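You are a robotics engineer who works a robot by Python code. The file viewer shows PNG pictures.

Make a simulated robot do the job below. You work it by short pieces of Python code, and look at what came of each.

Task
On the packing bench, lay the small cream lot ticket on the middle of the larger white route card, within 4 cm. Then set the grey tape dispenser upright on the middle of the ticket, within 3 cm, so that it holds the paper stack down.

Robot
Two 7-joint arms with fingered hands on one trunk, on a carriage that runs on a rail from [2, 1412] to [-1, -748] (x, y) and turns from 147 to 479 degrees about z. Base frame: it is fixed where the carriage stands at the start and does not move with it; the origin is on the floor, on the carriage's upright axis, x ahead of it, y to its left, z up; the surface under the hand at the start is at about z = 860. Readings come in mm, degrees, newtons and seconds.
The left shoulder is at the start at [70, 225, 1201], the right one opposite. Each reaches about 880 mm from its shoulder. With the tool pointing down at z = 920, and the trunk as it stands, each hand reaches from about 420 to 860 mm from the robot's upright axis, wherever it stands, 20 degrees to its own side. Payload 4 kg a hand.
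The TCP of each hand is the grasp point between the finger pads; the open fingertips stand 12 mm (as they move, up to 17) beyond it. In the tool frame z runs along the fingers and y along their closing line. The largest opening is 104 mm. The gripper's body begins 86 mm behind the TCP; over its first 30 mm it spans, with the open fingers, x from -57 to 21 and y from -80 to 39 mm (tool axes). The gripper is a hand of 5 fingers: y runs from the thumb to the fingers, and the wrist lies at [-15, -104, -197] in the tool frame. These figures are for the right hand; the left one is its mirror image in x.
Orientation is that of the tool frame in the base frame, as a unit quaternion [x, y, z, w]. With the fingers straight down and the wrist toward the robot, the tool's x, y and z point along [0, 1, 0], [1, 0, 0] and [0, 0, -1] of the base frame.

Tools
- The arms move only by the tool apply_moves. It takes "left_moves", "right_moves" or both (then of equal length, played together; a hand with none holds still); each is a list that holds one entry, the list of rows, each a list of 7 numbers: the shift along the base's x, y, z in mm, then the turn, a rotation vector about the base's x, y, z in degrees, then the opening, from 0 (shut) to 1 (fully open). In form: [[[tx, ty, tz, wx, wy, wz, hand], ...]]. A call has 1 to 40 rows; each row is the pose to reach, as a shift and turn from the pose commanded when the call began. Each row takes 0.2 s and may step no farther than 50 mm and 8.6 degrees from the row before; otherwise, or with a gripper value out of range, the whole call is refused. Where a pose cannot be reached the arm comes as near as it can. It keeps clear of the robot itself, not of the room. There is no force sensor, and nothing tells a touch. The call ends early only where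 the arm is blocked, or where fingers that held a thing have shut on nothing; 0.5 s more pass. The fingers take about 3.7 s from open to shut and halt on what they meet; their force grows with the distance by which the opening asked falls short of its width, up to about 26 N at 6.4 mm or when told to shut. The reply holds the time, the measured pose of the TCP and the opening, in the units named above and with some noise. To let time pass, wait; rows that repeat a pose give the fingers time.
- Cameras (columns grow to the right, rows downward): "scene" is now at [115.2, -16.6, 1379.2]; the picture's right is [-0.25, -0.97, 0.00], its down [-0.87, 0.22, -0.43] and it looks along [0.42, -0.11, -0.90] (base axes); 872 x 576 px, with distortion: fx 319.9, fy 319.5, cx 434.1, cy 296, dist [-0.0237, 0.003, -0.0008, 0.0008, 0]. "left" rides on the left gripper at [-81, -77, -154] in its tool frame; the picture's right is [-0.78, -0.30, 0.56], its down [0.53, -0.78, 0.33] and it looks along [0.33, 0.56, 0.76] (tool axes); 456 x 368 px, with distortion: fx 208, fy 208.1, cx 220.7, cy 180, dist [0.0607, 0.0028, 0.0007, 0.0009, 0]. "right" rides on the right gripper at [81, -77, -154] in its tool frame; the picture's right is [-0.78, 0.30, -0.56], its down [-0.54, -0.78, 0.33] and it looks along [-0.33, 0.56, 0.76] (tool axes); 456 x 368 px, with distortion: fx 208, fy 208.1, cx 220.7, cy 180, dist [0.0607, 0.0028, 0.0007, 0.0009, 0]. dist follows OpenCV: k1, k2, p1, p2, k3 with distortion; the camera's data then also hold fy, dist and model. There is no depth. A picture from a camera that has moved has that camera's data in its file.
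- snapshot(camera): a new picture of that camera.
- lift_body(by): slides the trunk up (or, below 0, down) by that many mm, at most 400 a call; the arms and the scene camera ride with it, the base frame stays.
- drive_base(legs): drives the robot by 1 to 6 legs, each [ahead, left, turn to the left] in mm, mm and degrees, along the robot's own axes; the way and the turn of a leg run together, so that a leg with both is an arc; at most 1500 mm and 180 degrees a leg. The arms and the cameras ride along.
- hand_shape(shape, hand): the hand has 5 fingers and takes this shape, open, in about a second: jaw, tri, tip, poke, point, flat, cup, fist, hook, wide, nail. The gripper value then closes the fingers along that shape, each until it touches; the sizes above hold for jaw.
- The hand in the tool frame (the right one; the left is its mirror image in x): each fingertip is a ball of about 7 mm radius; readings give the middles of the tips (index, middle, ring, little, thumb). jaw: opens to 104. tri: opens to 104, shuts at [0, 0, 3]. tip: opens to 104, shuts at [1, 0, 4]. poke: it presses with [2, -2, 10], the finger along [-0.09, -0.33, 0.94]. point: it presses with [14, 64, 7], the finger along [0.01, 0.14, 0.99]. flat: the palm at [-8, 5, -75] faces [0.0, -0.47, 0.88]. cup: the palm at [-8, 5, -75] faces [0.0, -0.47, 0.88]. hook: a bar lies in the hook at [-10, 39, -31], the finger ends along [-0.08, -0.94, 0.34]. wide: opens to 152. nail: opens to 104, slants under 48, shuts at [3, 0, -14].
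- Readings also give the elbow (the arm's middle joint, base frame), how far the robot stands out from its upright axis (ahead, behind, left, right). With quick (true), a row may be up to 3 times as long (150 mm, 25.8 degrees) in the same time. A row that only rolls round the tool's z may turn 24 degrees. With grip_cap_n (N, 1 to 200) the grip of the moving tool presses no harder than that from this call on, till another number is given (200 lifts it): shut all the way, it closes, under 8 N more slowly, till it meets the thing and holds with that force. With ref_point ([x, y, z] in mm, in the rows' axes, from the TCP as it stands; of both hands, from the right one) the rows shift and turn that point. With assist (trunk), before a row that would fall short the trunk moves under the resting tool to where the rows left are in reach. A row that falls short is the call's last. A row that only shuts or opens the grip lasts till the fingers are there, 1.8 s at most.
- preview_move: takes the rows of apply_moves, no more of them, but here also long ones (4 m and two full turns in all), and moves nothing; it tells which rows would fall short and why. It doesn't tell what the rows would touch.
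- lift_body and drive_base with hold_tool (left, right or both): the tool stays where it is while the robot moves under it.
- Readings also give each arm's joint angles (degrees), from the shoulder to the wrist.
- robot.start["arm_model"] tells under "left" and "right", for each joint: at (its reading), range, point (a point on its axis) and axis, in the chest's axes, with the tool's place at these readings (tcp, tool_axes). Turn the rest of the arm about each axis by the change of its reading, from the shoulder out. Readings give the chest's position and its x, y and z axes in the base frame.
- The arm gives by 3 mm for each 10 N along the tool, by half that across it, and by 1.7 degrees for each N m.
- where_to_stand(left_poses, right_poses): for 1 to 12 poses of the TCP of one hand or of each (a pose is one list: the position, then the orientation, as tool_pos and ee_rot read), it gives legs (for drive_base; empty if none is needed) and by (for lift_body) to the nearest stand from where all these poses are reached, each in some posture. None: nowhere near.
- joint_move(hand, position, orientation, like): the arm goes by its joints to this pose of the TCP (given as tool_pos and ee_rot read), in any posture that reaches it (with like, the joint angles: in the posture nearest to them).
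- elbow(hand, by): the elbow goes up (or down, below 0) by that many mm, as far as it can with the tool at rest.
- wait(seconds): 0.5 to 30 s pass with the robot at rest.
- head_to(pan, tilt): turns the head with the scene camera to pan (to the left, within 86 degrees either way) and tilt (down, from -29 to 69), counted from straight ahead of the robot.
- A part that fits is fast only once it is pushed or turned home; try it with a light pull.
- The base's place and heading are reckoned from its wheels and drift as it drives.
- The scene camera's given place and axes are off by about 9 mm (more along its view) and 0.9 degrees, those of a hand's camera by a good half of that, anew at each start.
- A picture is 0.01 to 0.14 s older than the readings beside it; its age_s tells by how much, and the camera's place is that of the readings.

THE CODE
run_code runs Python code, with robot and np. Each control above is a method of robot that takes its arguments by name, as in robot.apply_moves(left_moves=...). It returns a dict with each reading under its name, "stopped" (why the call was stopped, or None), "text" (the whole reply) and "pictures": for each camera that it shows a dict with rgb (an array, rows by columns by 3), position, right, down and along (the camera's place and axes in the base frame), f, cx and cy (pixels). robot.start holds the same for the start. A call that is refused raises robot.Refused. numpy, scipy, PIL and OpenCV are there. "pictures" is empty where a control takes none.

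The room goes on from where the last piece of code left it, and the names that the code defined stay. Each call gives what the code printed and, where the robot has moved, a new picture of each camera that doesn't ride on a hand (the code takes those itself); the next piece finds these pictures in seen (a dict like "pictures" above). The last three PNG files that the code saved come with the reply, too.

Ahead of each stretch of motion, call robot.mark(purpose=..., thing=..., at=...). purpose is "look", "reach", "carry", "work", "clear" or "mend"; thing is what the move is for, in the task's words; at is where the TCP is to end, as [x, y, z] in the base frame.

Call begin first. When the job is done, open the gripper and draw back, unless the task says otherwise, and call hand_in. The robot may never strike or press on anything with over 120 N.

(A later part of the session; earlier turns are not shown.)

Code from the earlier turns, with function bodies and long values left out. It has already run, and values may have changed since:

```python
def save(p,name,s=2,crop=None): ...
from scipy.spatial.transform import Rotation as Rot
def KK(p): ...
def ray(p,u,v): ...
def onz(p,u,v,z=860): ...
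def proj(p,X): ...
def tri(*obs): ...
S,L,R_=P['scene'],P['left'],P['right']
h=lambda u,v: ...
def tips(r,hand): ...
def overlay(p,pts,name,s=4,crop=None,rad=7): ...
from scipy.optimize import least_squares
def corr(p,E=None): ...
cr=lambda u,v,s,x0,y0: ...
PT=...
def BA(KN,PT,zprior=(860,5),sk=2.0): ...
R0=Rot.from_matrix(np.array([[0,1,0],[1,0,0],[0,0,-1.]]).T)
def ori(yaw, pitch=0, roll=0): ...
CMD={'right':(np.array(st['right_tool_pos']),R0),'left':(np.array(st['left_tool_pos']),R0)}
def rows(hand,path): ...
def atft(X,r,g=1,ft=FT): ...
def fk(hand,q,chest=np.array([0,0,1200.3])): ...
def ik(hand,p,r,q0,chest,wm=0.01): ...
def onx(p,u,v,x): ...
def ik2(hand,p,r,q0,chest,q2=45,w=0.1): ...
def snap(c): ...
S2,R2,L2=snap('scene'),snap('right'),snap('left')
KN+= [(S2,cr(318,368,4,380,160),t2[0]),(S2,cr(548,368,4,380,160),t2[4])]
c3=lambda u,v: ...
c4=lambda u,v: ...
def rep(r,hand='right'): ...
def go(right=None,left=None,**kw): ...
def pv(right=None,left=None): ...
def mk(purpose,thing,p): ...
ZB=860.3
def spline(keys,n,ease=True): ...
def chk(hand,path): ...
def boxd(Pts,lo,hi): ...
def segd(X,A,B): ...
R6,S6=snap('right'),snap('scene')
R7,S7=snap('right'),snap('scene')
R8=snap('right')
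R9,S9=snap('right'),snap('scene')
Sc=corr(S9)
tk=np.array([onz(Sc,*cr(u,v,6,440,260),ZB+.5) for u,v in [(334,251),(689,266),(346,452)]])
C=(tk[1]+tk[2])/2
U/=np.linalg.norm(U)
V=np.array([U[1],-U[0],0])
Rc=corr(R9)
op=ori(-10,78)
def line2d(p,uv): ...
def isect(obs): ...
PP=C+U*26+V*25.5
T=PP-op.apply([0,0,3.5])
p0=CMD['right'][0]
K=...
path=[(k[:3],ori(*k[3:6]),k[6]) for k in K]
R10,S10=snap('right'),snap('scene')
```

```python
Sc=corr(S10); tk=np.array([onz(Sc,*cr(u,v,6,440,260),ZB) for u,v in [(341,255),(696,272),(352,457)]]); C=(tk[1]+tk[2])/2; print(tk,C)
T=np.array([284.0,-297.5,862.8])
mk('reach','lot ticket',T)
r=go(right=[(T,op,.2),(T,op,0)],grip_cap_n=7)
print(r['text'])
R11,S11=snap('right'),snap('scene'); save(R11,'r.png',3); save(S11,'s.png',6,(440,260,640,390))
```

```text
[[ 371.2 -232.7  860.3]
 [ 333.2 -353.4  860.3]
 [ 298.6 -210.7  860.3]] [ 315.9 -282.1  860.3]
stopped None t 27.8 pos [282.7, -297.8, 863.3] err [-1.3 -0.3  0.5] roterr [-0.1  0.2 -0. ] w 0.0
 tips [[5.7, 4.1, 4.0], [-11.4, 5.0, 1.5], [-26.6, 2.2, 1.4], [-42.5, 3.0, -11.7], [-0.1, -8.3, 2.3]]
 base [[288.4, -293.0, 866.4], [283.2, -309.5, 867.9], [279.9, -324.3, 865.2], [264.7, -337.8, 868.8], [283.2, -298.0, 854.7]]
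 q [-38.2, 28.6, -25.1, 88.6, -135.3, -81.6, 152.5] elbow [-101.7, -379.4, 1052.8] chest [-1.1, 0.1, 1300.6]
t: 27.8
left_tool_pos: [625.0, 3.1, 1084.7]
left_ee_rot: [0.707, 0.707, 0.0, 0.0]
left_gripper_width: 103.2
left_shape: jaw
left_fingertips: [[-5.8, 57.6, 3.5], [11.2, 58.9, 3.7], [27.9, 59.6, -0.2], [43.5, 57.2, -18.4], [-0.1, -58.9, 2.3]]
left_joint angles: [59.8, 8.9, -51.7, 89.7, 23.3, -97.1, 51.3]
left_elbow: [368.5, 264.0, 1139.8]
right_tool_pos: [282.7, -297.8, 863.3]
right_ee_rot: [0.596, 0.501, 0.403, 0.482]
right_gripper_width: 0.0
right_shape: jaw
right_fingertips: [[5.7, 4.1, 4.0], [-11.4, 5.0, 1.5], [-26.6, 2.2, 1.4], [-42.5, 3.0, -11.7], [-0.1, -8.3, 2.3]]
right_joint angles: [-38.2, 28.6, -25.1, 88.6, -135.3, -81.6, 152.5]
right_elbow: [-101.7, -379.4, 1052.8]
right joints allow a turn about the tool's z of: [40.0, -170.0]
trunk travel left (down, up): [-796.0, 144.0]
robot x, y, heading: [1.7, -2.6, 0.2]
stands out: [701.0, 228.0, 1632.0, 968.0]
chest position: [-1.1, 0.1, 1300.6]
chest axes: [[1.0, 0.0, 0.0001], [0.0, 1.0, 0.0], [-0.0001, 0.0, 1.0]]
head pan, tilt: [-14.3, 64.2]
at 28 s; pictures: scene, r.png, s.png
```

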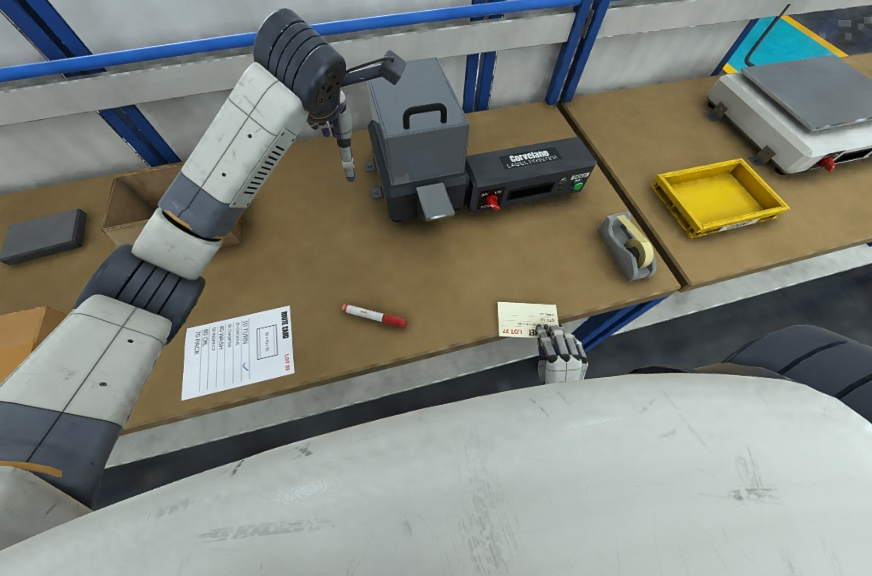

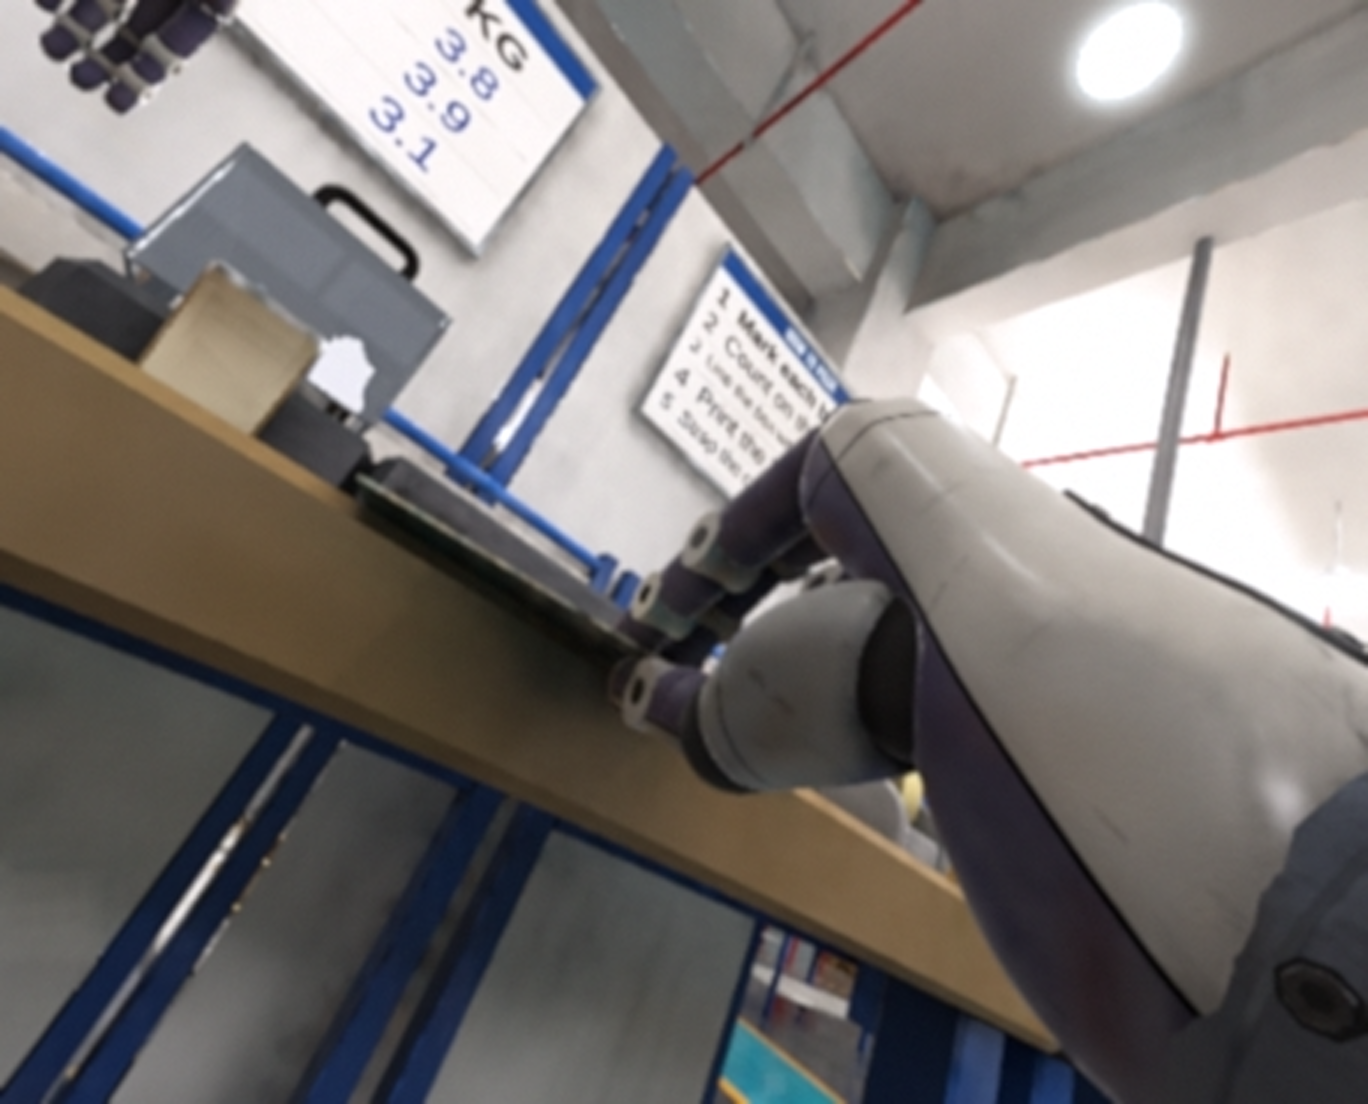

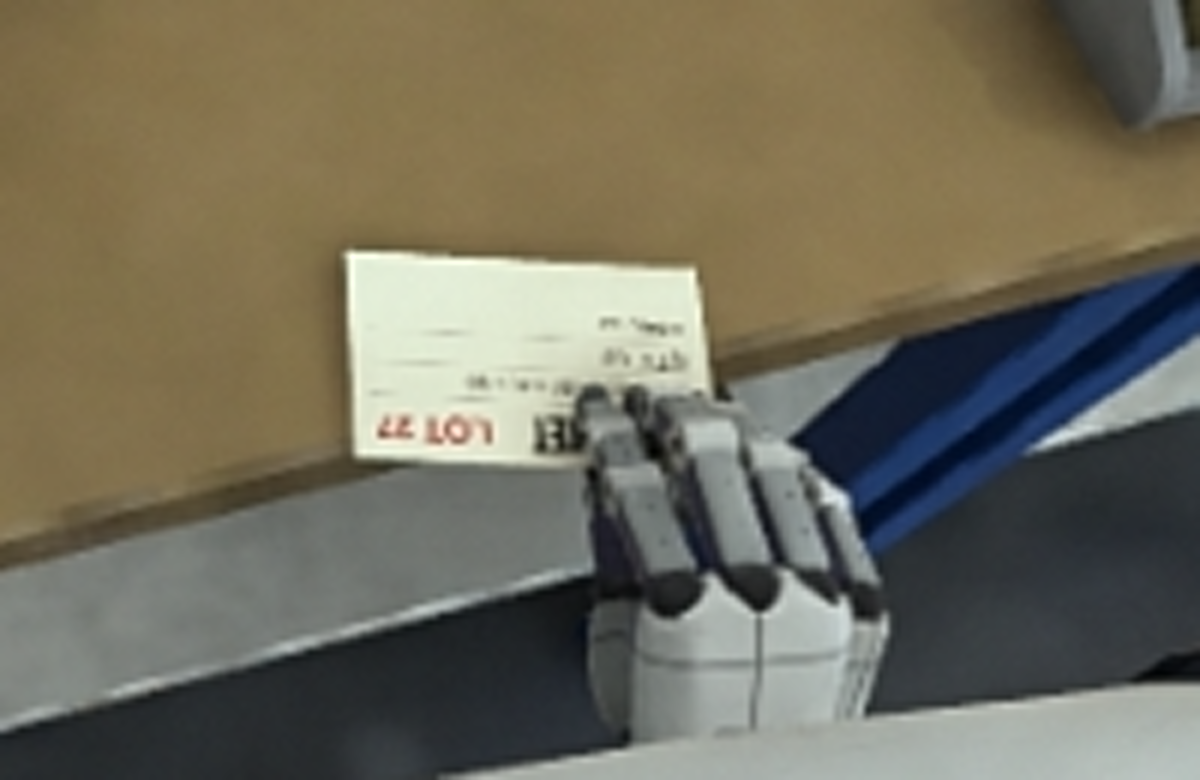

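```python
save(S11,'s.png',5,(0,160,320,440))
Sc=corr(S11); b=onz(Sc,66,314,ZB); print(b,[(z,onz(Sc,46,307,z)) for z in (900,950,1000,1050)])
p0=CMD['right'][0]
KA=spline([[0,*p0,-10,78],[.3,287,-296,892,-8,76],[1,335,-262,950,14,58]],8)
pA=[(k[:3],ori(*k[3:5]),0) for k in KA]
KB=spline([[0,335,-262,950,14,58],[.45,400,-40,975,58,46],[.8,385,200,965,86,42],[1,375,270,945,96,40]],20)
pB=[(k[:3],ori(*k[3:5]),0) for k in KB]
l0=CMD['left'][0]
KL=spline([[0,*l0,0],[.45,570,330,1110,-15],[1,450,580,1110,-45]],20)
pL=[(k[:3],ori(k[3]),1) for k in KL]; pL=pL+[pL[-1]]*8
chk('right',pA+pB); chk('left',pL)
pv(right=pA+pB,left=pL)
```

```text
[570.3 660.7 860.3] [(900, array([568.5, 660.6, 900. ])), (950, array([530.1, 601.3, 950. ])), (1000, array([ 491.7,  542. , 1000. ])), (1050, array([ 453.3,  482.8, 1050. ]))]
rows 28 max step [47.7  6.7]
rows 28 max step [41.   3.2]
every row is in reach
left fingertips at the last pose, as now bent (base frame): [[487.0, 534.0, 1108.0], [499.0, 546.0, 1107.0], [512.0, 557.0, 1111.0], [521.0, 570.0, 1130.0], [408.0, 621.0, 1109.0]]
right fingertips at the last pose, as now bent (base frame): [[368.0, 275.0, 945.0], [385.0, 277.0, 946.0], [402.0, 276.0, 946.0], [418.0, 268.0, 956.0], [375.0, 266.0, 938.0]]
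at 28 s; pictures: scene, s.png
```

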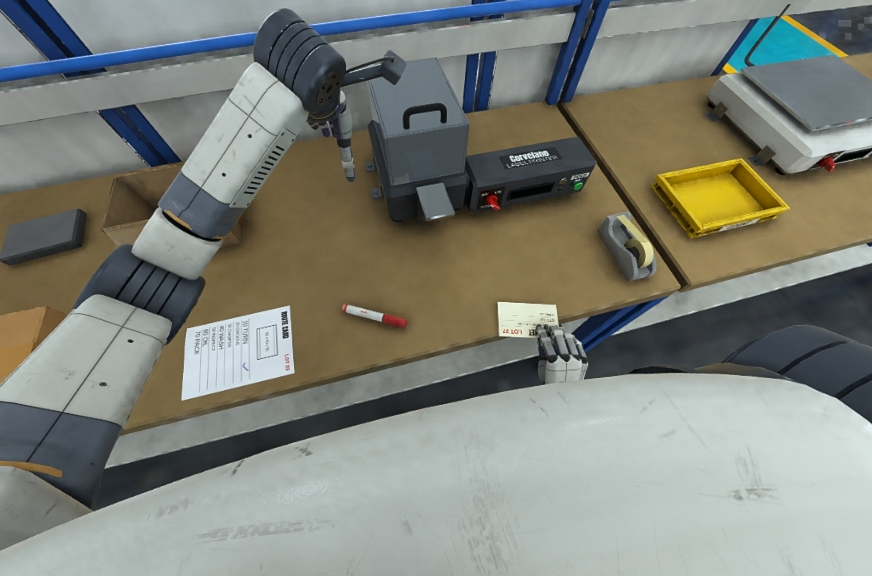

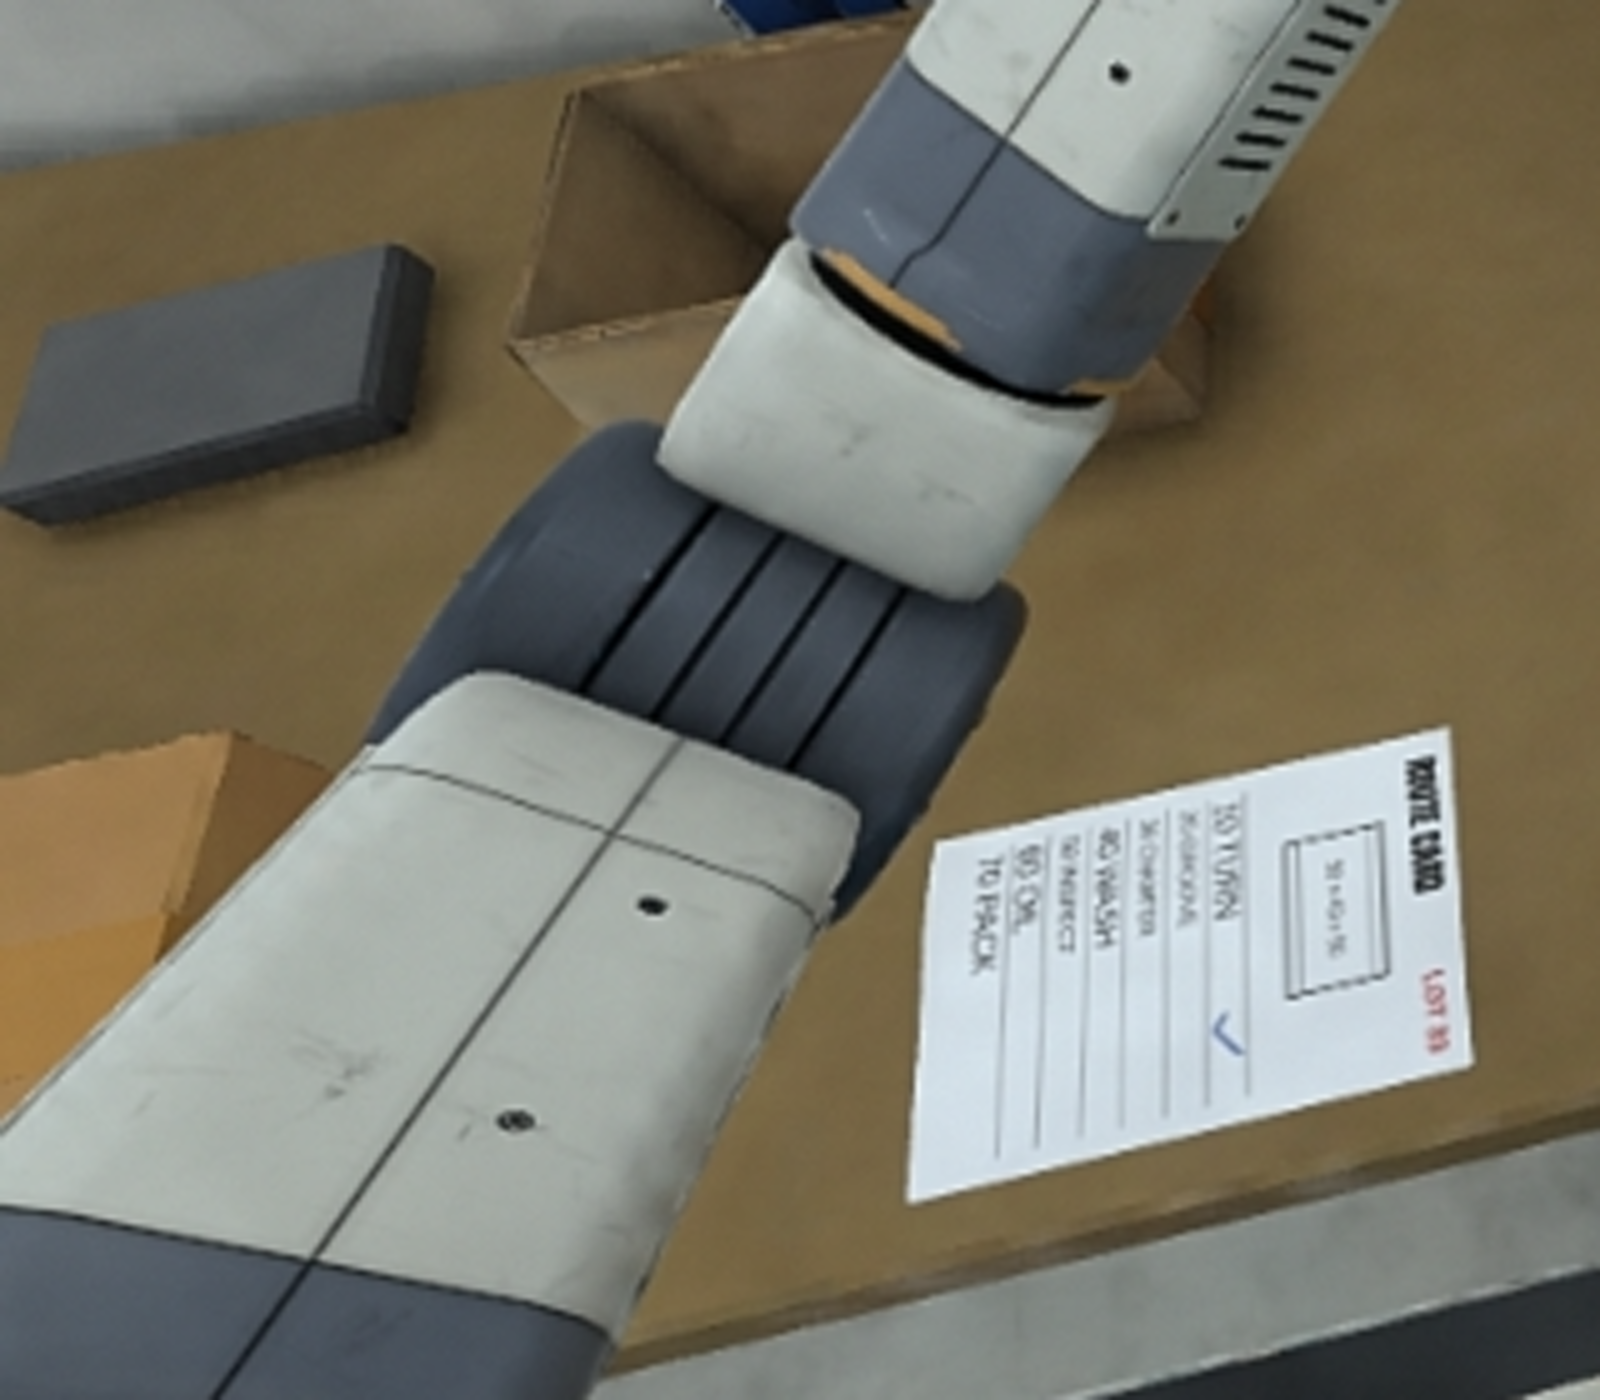

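```python
KA=spline([[0,*p0,-10,78],[.14,288,-296,892,-8,76],[.45,338,-255,952,16,60],[1,400,-40,975,60,50]],18)
pA=[(k[:3],ori(*k[3:5]),0) for k in KA]
KL=spline([[0,*l0,0],[.52,560,310,1110,-18],[1,450,580,1115,-45]],18)
pL=[(k[:3],ori(k[3]),1) for k in KL]
chk('right',pA); chk('left',pL)
mk('carry','lot ticket',pA[-1][0]); r=go(right=pA,left=pL); r12=r
R12,S12,L12=snap('right'),snap('scene'),snap('left'); save(R12,'r.png',3); save(S12,'s.png',6,(330,200,530,340)); save(L12,'l.png',2)
```

```text
rows 18 max step [27.1  7.5]
rows 18 max step [41.6  3.5]
stopped None t 31.9 pos [399.9, -40.1, 975.0] err [-0.1 -0.1 -0. ] roterr [-0.1 -0.1  0. ] w 0.0
 tips [[6.5, 6.1, 4.8], [-11.2, 4.0, 3.3], [-28.3, 1.2, 1.4], [-42.5, 3.0, -11.7], [1.0, -6.0, 2.9]]
 base [[398.1, -30.3, 976.6], [412.1, -41.3, 976.0], [425.3, -52.6, 975.1], [433.2, -67.4, 984.9], [398.2, -41.0, 968.5]]
 q [24.7, 57.8, -71.9, 119.9, -123.0, -13.7, 165.1] elbow [157.6, -505.1, 1125.2] chest [-1.0, 0.4, 1301.2]
stopped None t 31.9 pos [450.5, 581.9, 1117.7] err [0.5 1.9 2.7] roterr [-0.3  0.1  0. ] w 103.7
 tips [[-5.8, 57.6, 3.5], [11.2, 58.9, 3.7], [27.9, 59.6, -0.2], [43.5, 57.2, -18.4], [-0.1, -58.9, 2.3]]
 base [[487.1, 537.1, 1114.4], [500.1, 548.2, 1114.1], [512.4, 559.5, 1117.9], [521.8, 572.3, 1136.0], [408.8, 623.4, 1115.3]]
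 q [15.2, 93.9, -18.1, 76.3, 128.0, -71.0, -66.2] elbow [84.8, 565.9, 1321.4] chest [-1.0, 0.4, 1301.2]
at 32 s; pictures: scene, r.png, s.png, l.png
```

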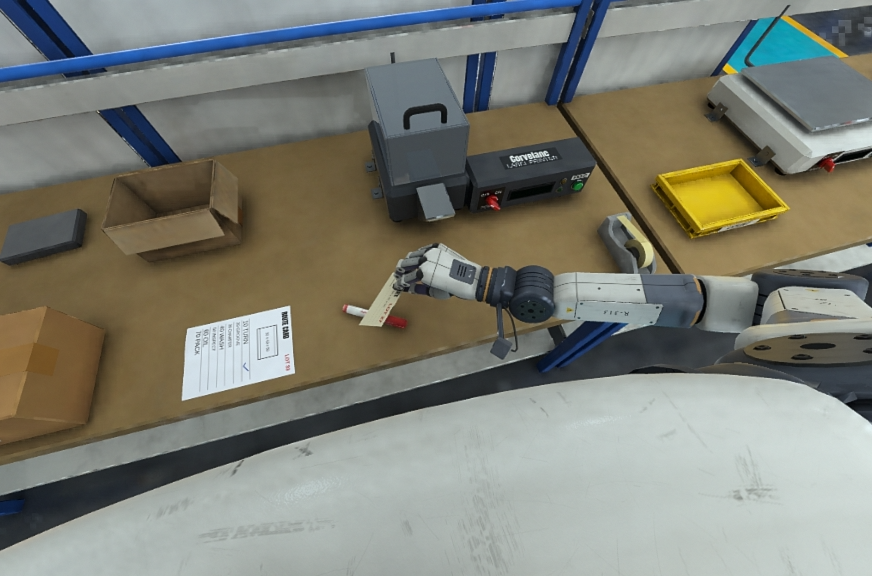

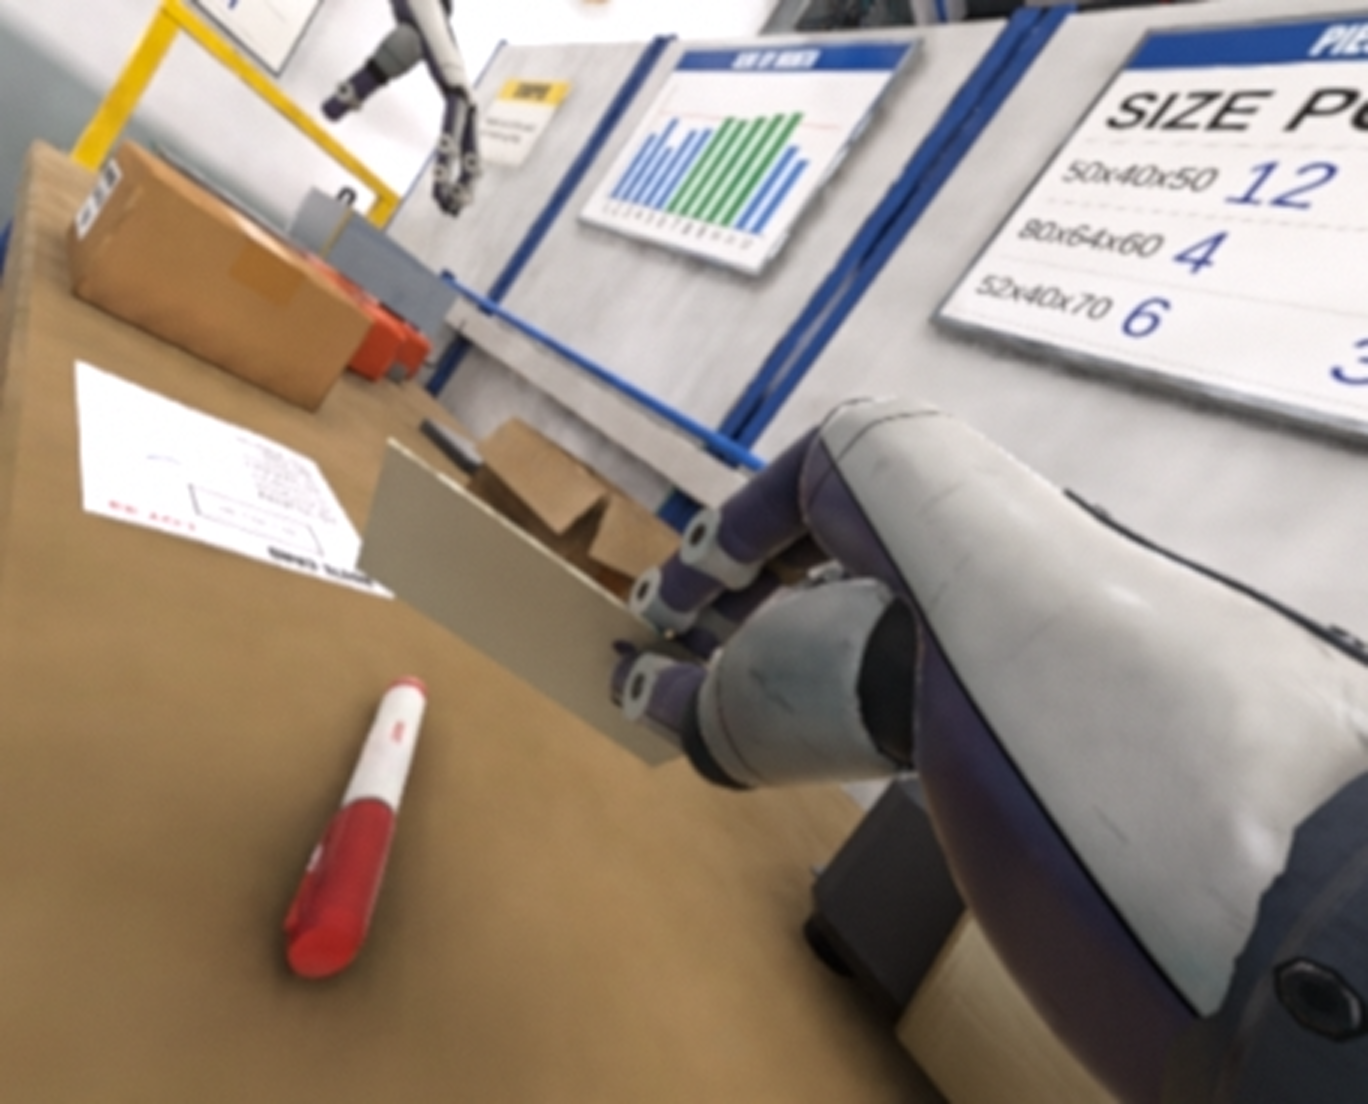

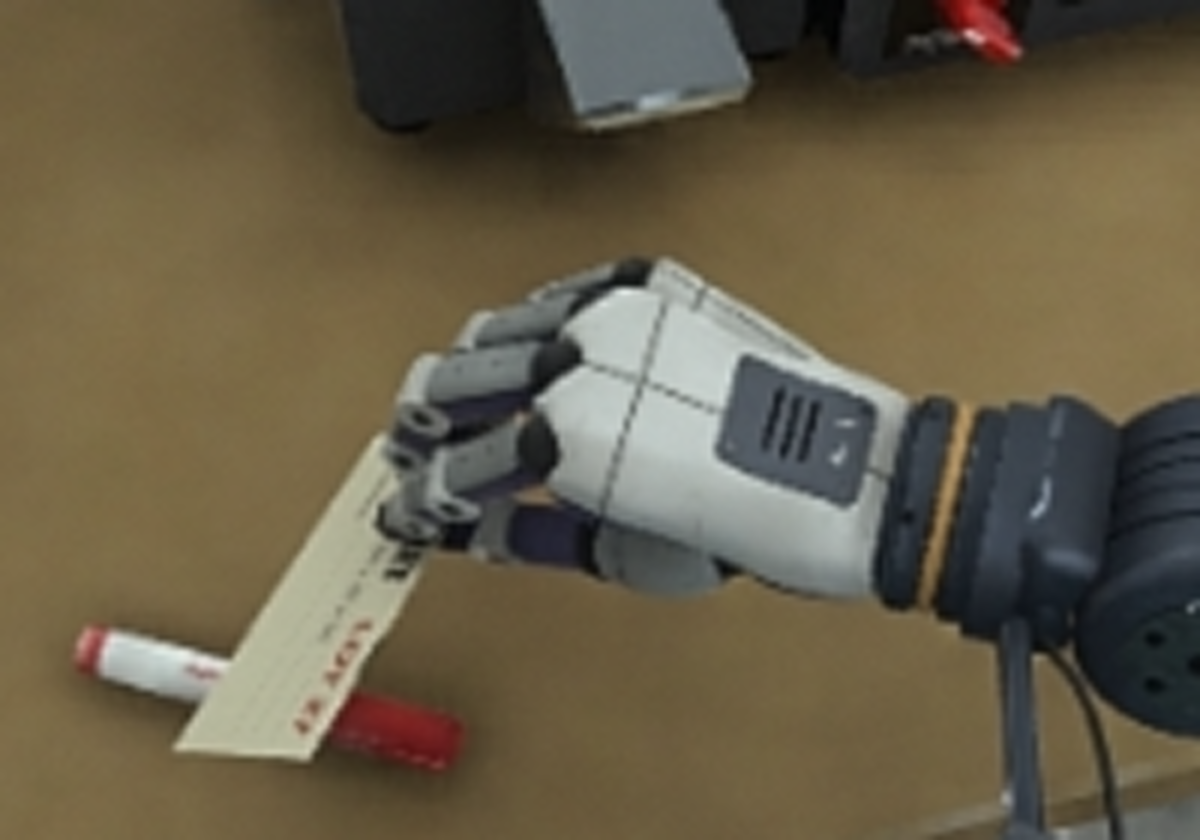

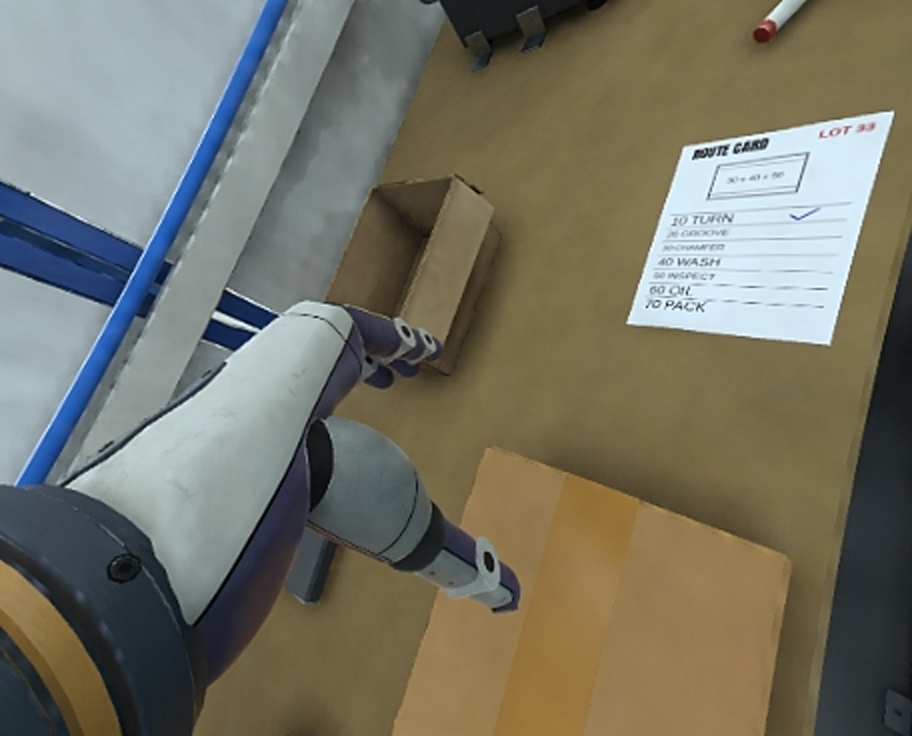

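```python
c5=lambda u,v:cr(u,v,5,0,160); c6=lambda u,v:cr(u,v,6,330,200); c50=lambda u,v:cr(u,v,5,120,265)
PT['cFR']=(1,[(S11,c5(1451,727)),(S,c50(742,88)),(L12,h(683,146)),(R12,c3(393,597))])
PT['cNR']=(1,[(S11,c5(1474,1064)),(S,c50(756,469)),(L12,h(894,110)),(R12,c3(85,509))])
PT['cNL']=(1,[(S11,c5(907,1203)),(S,c50(88,630)),(L12,h(831,345)),(R12,c3(76,361))])
PT['cFL']=(1,[(S11,c5(935,843)),(S,c50(146,217)),(L12,h(626,323))])
ERR,zb,W,res=BA(KN,PT,zprior=(859.5,1))
print({k:v.round(2).tolist() for k,v in ERR.items()}); CC=np.mean([W[k] for k in ('cFR','cNR','cNL','cFL')],0); print([W[k] for k in ('cFR','cNR','cNL','cFL')],CC); print(res[-34:])
# ticket model: a = toward LOT 27 end, b = away from the header edge
TM={'NL':[62.5,-37.5,0],'FL':[62.5,37.5,0],'FR':[-62.5,37.5,0],'NR':[-62.5,-37.5,0]}
def fit_ticket(obs,r,hand='right'):
    Rt=Rot.from_quat(r[hand+'_ee_rot']); pt=np.array(r[hand+'_tool_pos'])
    Ri=Rt*Rot.from_matrix(np.array([[1,0,0],[0,0,1],[0,-1,0.]]).T); ci=pt+Rt.apply([25,0,30])
    def f(x):
        Rr=Rot.from_rotvec(x[3:])*Ri
        return np.concatenate([proj(corr(p),ci+x[:3]+Rr.apply(TM[k]))[0]-uv for p,k,uv in obs])
    s=least_squares(f,np.zeros(6)); Rr=Rot.from_rotvec(s.x[3:])*Ri; c=ci+s.x[:3]
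    print('res',s.fun); out={k:Rt.inv().apply(c+Rr.apply(v)-pt) for k,v in TM.items()}
    print('base',{k:(c+Rr.apply(v)).round(1).tolist() for k,v in TM.items()},c); print('tool',out); return out
TT=fit_ticket([(R12,'NL',c3(389,438)),(R12,'FL',c3(355,566)),(R12,'FR',c3(652,766)),(S12,'NL',c6(308,760)),(S12,'FL',c6(173,749)),(S12,'FR',c6(377,435))],r12)
```

```text
cost 32.90917752860712 n 172 zb 860.0651112041146 +- 0.6831337713384481
{'scene': [2.78, -9.78, 7.55, 0.49, 0.84, 0.21], 'left': [-2.95, -5.71, -6.24, 0.14, -0.28, -0.18], 'right': [2.58, 2.28, 9.9, -0.38, -0.14, 0.32]}
[array([474.4, 195.7, 860. ]), array([327.1, 195.7, 860.2]), array([326.8, 405.8, 860. ]), array([474.8, 405.3, 860.1])] [400.8 300.6 860.1]
[-0.1 -0.8  0.1  0.   0.5  0.9  0.1  1.4  0.5  0.2 -0.2 -0.2  0.6  0.2  0.1  0.4  0.1 -0.1 -0.1 -0.1 -0.2  0.1 -0.1 -0.3 -0.2 -0.4 -0.5  0.   0.1 -0.6 -0.   0.1  0.4  0.2]
res [ 0.1  0.2 -0.  -0.2  0.6  0.2 -0.1  0.2 -0.2  0.5 -0.4  0.6]
base {'NL': [327.8, 9.2, 984.6], 'FL': [362.0, 51.5, 933.0], 'FR': [456.8, -29.8, 929.1], 'NR': [422.6, -72.1, 980.7]} [392.3 -10.3 956.8]
tool {'NL': array([87.1, 11.8, -1.2]), 'FL': array([78.7,  6.8, 73.2]), 'FR': array([-44.1, -11.2,  58.2]), 'NR': array([-35.7,  -6.2, -16.2])}
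at 32 s; pictures: none, as the robot has not moved
```

```python
def laypose(TT,phi,edge,az=90):
    a=TT['NL']-TT['NR']; a/=np.linalg.norm(a); b=TT['FL']-TT['NL']; b/=np.linalg.norm(b)
    Mt=np.stack([a,b,np.cross(a,b)],1)
    f=np.array([np.cos(np.radians(az)),np.sin(np.radians(az)),0]); A=np.cross([0,0,1.],f); B=f*np.cos(np.radians(phi))-np.array([0,0,1.])*np.sin(np.radians(phi))
    Rr=Rot.from_matrix(np.stack([A,B,np.cross(A,B)],1)@Mt.T)
    return np.array(edge)-Rr.apply((TT['FL']+TT['FR'])/2),Rr
def ypr(Rr):
    y,ro,p=(Rr*R0.inv()).as_euler('ZXY',degrees=True); return [y,-p,ro]
ph,rh=laypose(TT,52,[CC[0],CC[1]+38,876]); print(ph,ypr(rh),ph+rh.apply([-15,-104,-197]))
K=spline([[0,400,-40,975,60,50,0],[.5,415,150,968,86,45,-1],[.85,ph[0],ph[1]-22,945,*ypr(rh)],[1,*ph,*ypr(rh)]],14)
path=[(k[:3],ori(*k[3:6]),0) for k in K]; chk('right',path)
t=robot.preview_move(right_moves=[rows('right',path)])['text']; print(t)
if t.startswith('every row'):
    mk('carry','lot ticket',path[-1][0]); r=go(right=path); r13=r
    R13,S13,L13=snap('right'),snap('scene'),snap('left'); save(R13,'r.png',3); save(S13,'s.png',6,(150,270,350,410)); save(L13,'l.png',6,(300,30,456,190))
```

```text
[425.3 300.8 926.9] [np.float64(100.81184164086564), np.float64(41.33759297970369), np.float64(-0.28739858531374907)] [ 478.7   99.1 1006.2]
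rows 14 max step [37.   4.9]
right hand would fall short: row 8, 9, 10, 11, 12, 13, 14 (row 8: joint 3, 7 at its end (1 is at the shoulder); short by 25.0 mm and 4.0 degrees; another posture of the arm reaches the last pose; with assist the robot looks for a place from which the rows are in reach)
right fingertips at the last pose, as now bent (base frame): [[417.0, 307.0, 926.0], [435.0, 308.0, 927.0], [452.0, 308.0, 927.0], [469.0, 303.0, 938.0], [425.0, 298.0, 920.0]]
at 32 s; pictures: scene
```

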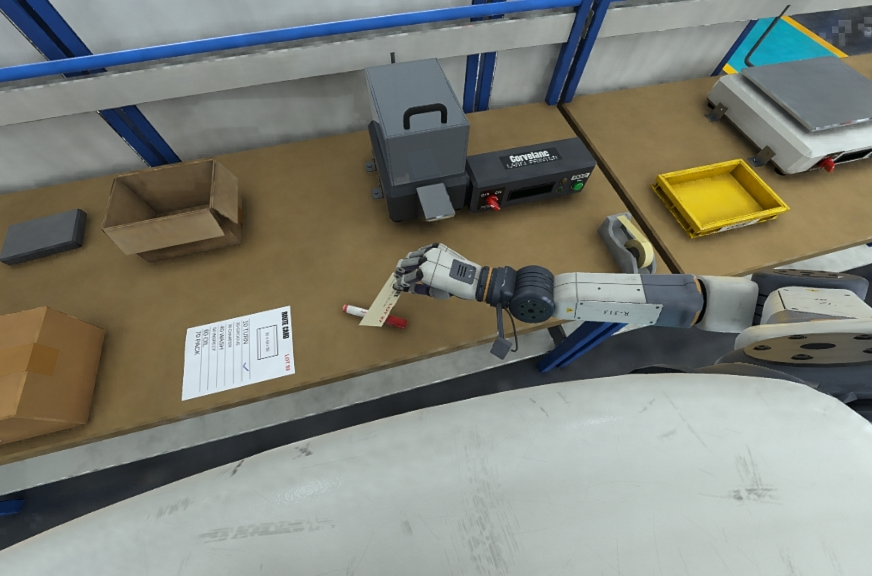

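```python
Y=ypr(rh)
var={
 'a':[[0,400,-40,975,60,50,0],[.2,402,20,980,66,40,0],[.5,410,150,972,84,38,0],[.85,ph[0],ph[1]-22,945,*Y],[1,*ph,*Y]],
 'b':[[0,400,-40,975,60,50,0],[.2,395,30,985,64,36,0],[.5,400,160,975,78,34,0],[.85,ph[0]-4,ph[1]-22,945,97,40,0],[1,*ph,*Y]],
 'c':[[0,400,-40,975,60,50,0],[.2,400,30,978,64,44,0],[.5,400,160,970,78,41,0],[.85,ph[0]-4,ph[1]-22,945,97,41,0],[1,*ph,*Y]]}
PV={}
for k_,v in var.items():
    PV[k_]=[(k[:3],ori(*k[3:6]),0) for k in spline(v,15)]; chk('right',PV[k_])
    print(k_,robot.preview_move(right_moves=[rows('right',PV[k_]+[(ph-[0,0,14],rh,0),(ph+[0,-15,20],rh,.3),(ph+[0,-40,70],ori(98,30),.5)])])['text'].split('\n')[0])
```

```text
rows 15 max step [37.6  5.4]
a every row is in reach
rows 15 max step [36.6  5.2]
b every row is in reach
rows 15 max step [36.4  4.9]
c every row is in reach
at 32 s; pictures: scene
```

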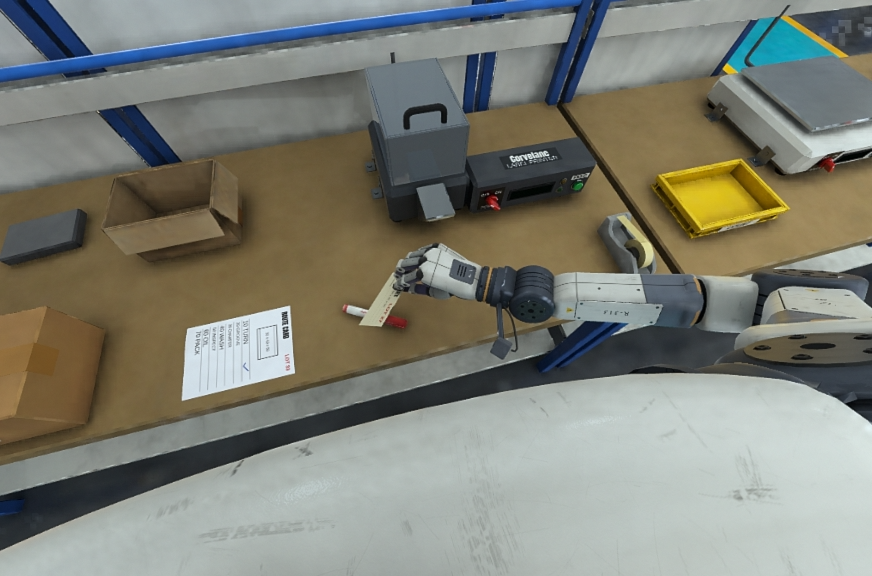

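```python
path=PV['a']
mk('carry','lot ticket',path[-1][0]); r=go(right=path); r13=r
R13,S13,L13=snap('right'),snap('scene'),snap('left'); save(R13,'r.png',3); save(S13,'s.png',6,(150,270,350,410)); save(L13,'l.png',6,(300,30,456,190))
```

```text
stopped None t 35.4 pos [424.3, 301.7, 927.4] err [-1.   0.9  0.5] roterr [-0.1 -0.   0.1] w 0.0
 tips [[6.5, 6.1, 4.8], [-11.2, 4.0, 3.3], [-28.2, 0.7, -0.4], [-42.5, 3.0, -11.7], [1.0, -6.0, 2.9]]
 base [[416.4, 308.1, 927.8], [434.3, 308.9, 927.6], [451.9, 307.3, 928.3], [467.0, 304.4, 938.4], [423.8, 299.0, 921.3]]
 q [42.8, -7.3, -69.0, 57.1, -62.9, 41.9, 92.6] elbow [304.1, -162.1, 1059.1] chest [-0.9, 0.1, 1300.9]
at 35 s; pictures: scene, r.png, s.png, l.png
```

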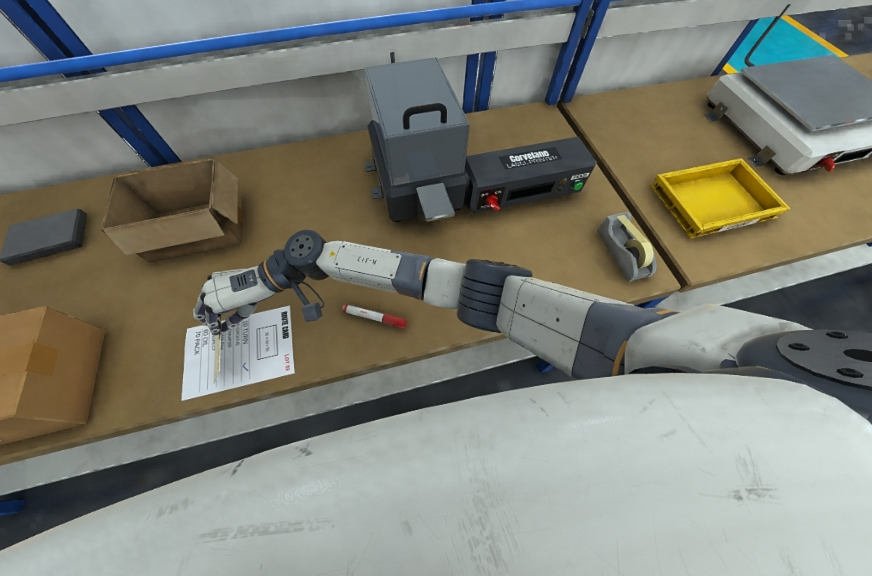

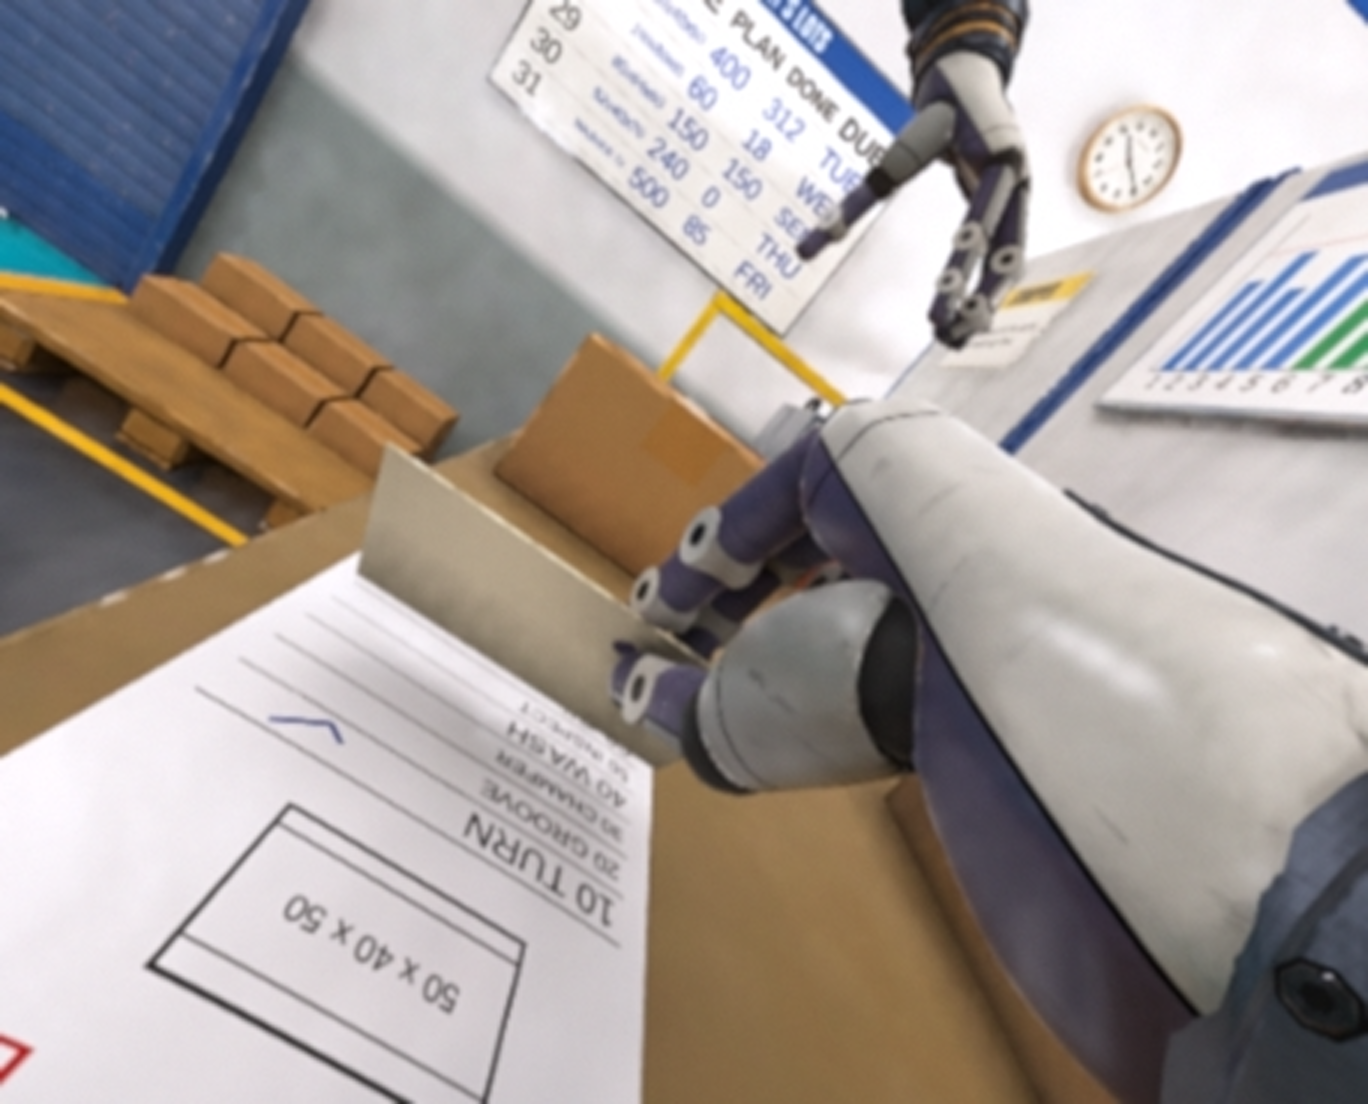

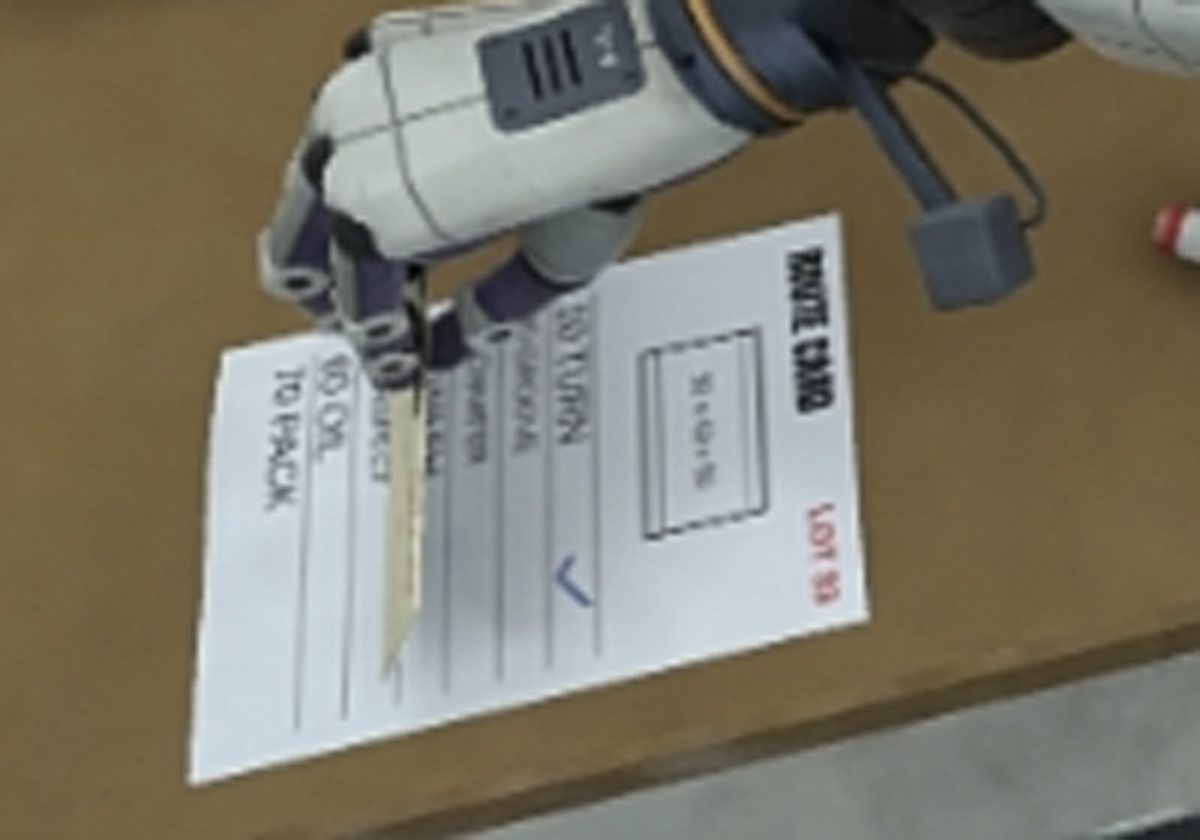

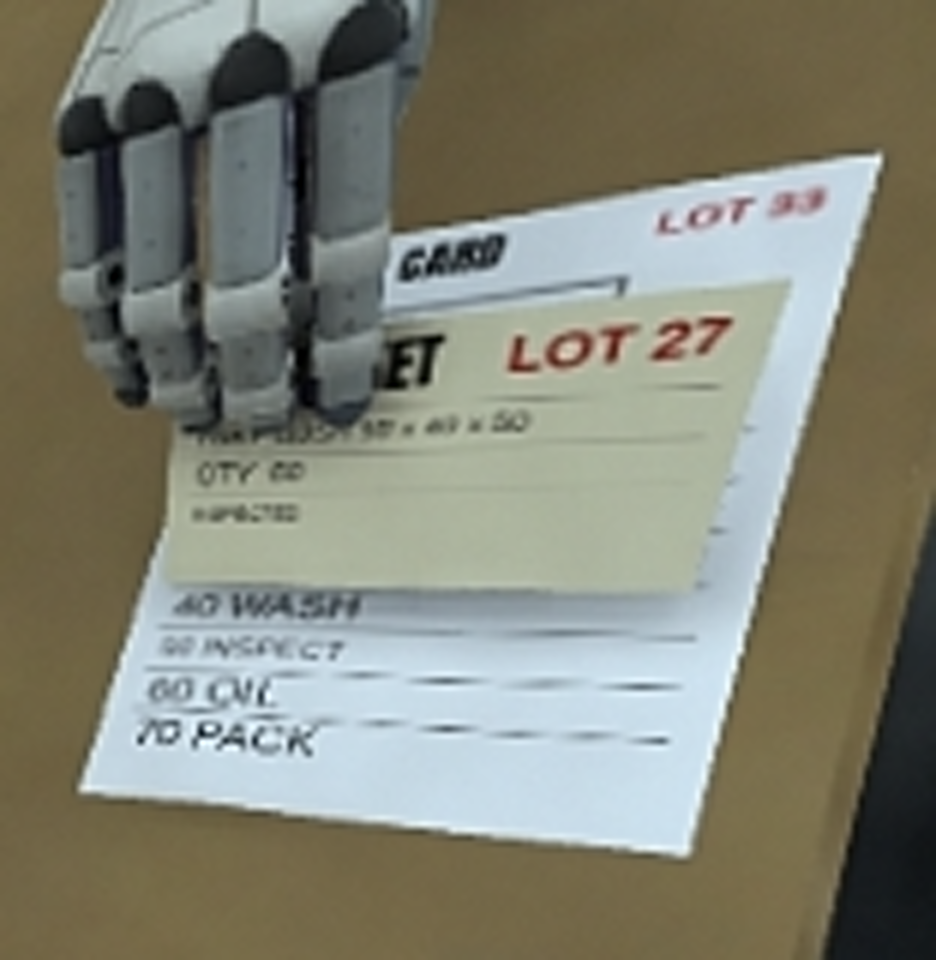

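```python
cl=lambda u,v:cr(u,v,6,300,30); cs=lambda u,v:cr(u,v,6,150,270)
TT=fit_ticket([(R13,'NL',c3(387,444)),(R13,'FL',c3(356,571)),(R13,'FR',c3(655,769)),(L13,'NL',cl(793,279)),(L13,'FL',cl(694,591)),(L13,'FR',cl(166,581)),(S13,'FL',cs(383,683)),(S13,'NL',cs(418,606))],r13)
pl,rl=laypose(TT,52,[CC[0],CC[1]+38,861.8]); print(pl,ypr(rl))
```

```text
res [ 0.6  0.6  0.1  0.8  0.8  0.6  1.4 -0.7  1.2  0.3 -0.1  1.1 -0.8 -0.1 -0.2 -0.1]
base {'NL': [337.8, 293.7, 935.2], 'FL': [339.1, 339.4, 875.8], 'FR': [464.1, 338.5, 877.8], 'NR': [462.8, 292.7, 937.2]} [400.9 316.1 906.5]
tool {'NL': array([86.4, 11.8, -0.6]), 'FL': array([76.8,  6.2, 73.6]), 'FR': array([-45.7, -11.4,  56.3]), 'NR': array([-36.1,  -5.7, -17.8])}
[424.6 301.2 911.8] [np.float64(101.34597141405305), np.float64(41.83753284675401), np.float64(0.5213712760112903)]
at 35 s; pictures: none, as the robot has not moved
```

```python
pl=np.array([425.2,301.0,912.0])
path=[(ph+(pl-ph)*s,rl,0) for s in (.35,.7,.92,1)]
mk('carry','lot ticket',pl); r=go(right=path)
yt=rl.apply([0,1,0]); back=np.array([0,-np.cos(np.radians(50)),np.sin(np.radians(50))])
gs=[.05,.1,.15,.2,.25,.3,.35,.4,.45]; ds=[0,0,1,5,12,21,31,42,52]
path=[(pl+yt*52*g*.6+back*d,rl,g) for g,d in zip(gs,ds)]
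mk('clear','lot ticket',path[-1][0]); r=go(right=path); r14=r
R14,S14,L14=snap('right'),snap('scene'),snap('left'); save(R14,'r.png',3); save(S14,'s.png',6,(150,270,350,410)); save(L14,'l.png',6,(300,30,456,190))
```

```text
stopped None t 36.6 pos [424.7, 300.3, 912.0] err [-0.5 -0.7  0. ] roterr [-0.2 -0.2 -0.1] w 0.0
 tips [[7.2, 3.9, 5.1], [-11.2, 4.0, 3.3], [-27.9, 0.8, 0.4], [-42.5, 3.0, -11.7], [1.0, -6.0, 2.9]]
 base [[416.4, 305.1, 910.8], [434.7, 307.6, 912.1], [451.9, 306.6, 912.0], [467.5, 303.2, 922.4], [424.2, 297.6, 905.9]]
 q [44.7, -7.8, -73.8, 52.5, -52.8, 41.7, 86.0] elbow [309.0, -159.0, 1069.5] chest [-0.9, -0.0, 1301.1]
stopped None t 38.9 pos [422.9, 278.1, 962.1] err [-0.3  0.3  0.9] roterr [-0.2 -0.1  0. ] w 47.0
 tips [[5.7, 29.6, 3.3], [-11.3, 30.3, 4.7], [-26.8, 30.8, 1.2], [-42.4, 33.1, -11.9], [0.0, -31.5, 3.0]]
 base [[412.7, 300.8, 979.3], [429.0, 305.6, 978.6], [444.6, 306.8, 981.4], [461.4, 303.0, 992.6], [427.0, 256.9, 938.9]]
 q [53.8, 0.7, -84.1, 67.6, -42.7, 33.0, 91.6] elbow [349.6, -207.6, 1100.6] chest [-1.0, -0.1, 1300.5]
at 39 s; pictures: scene, r.png, s.png, l.png
```

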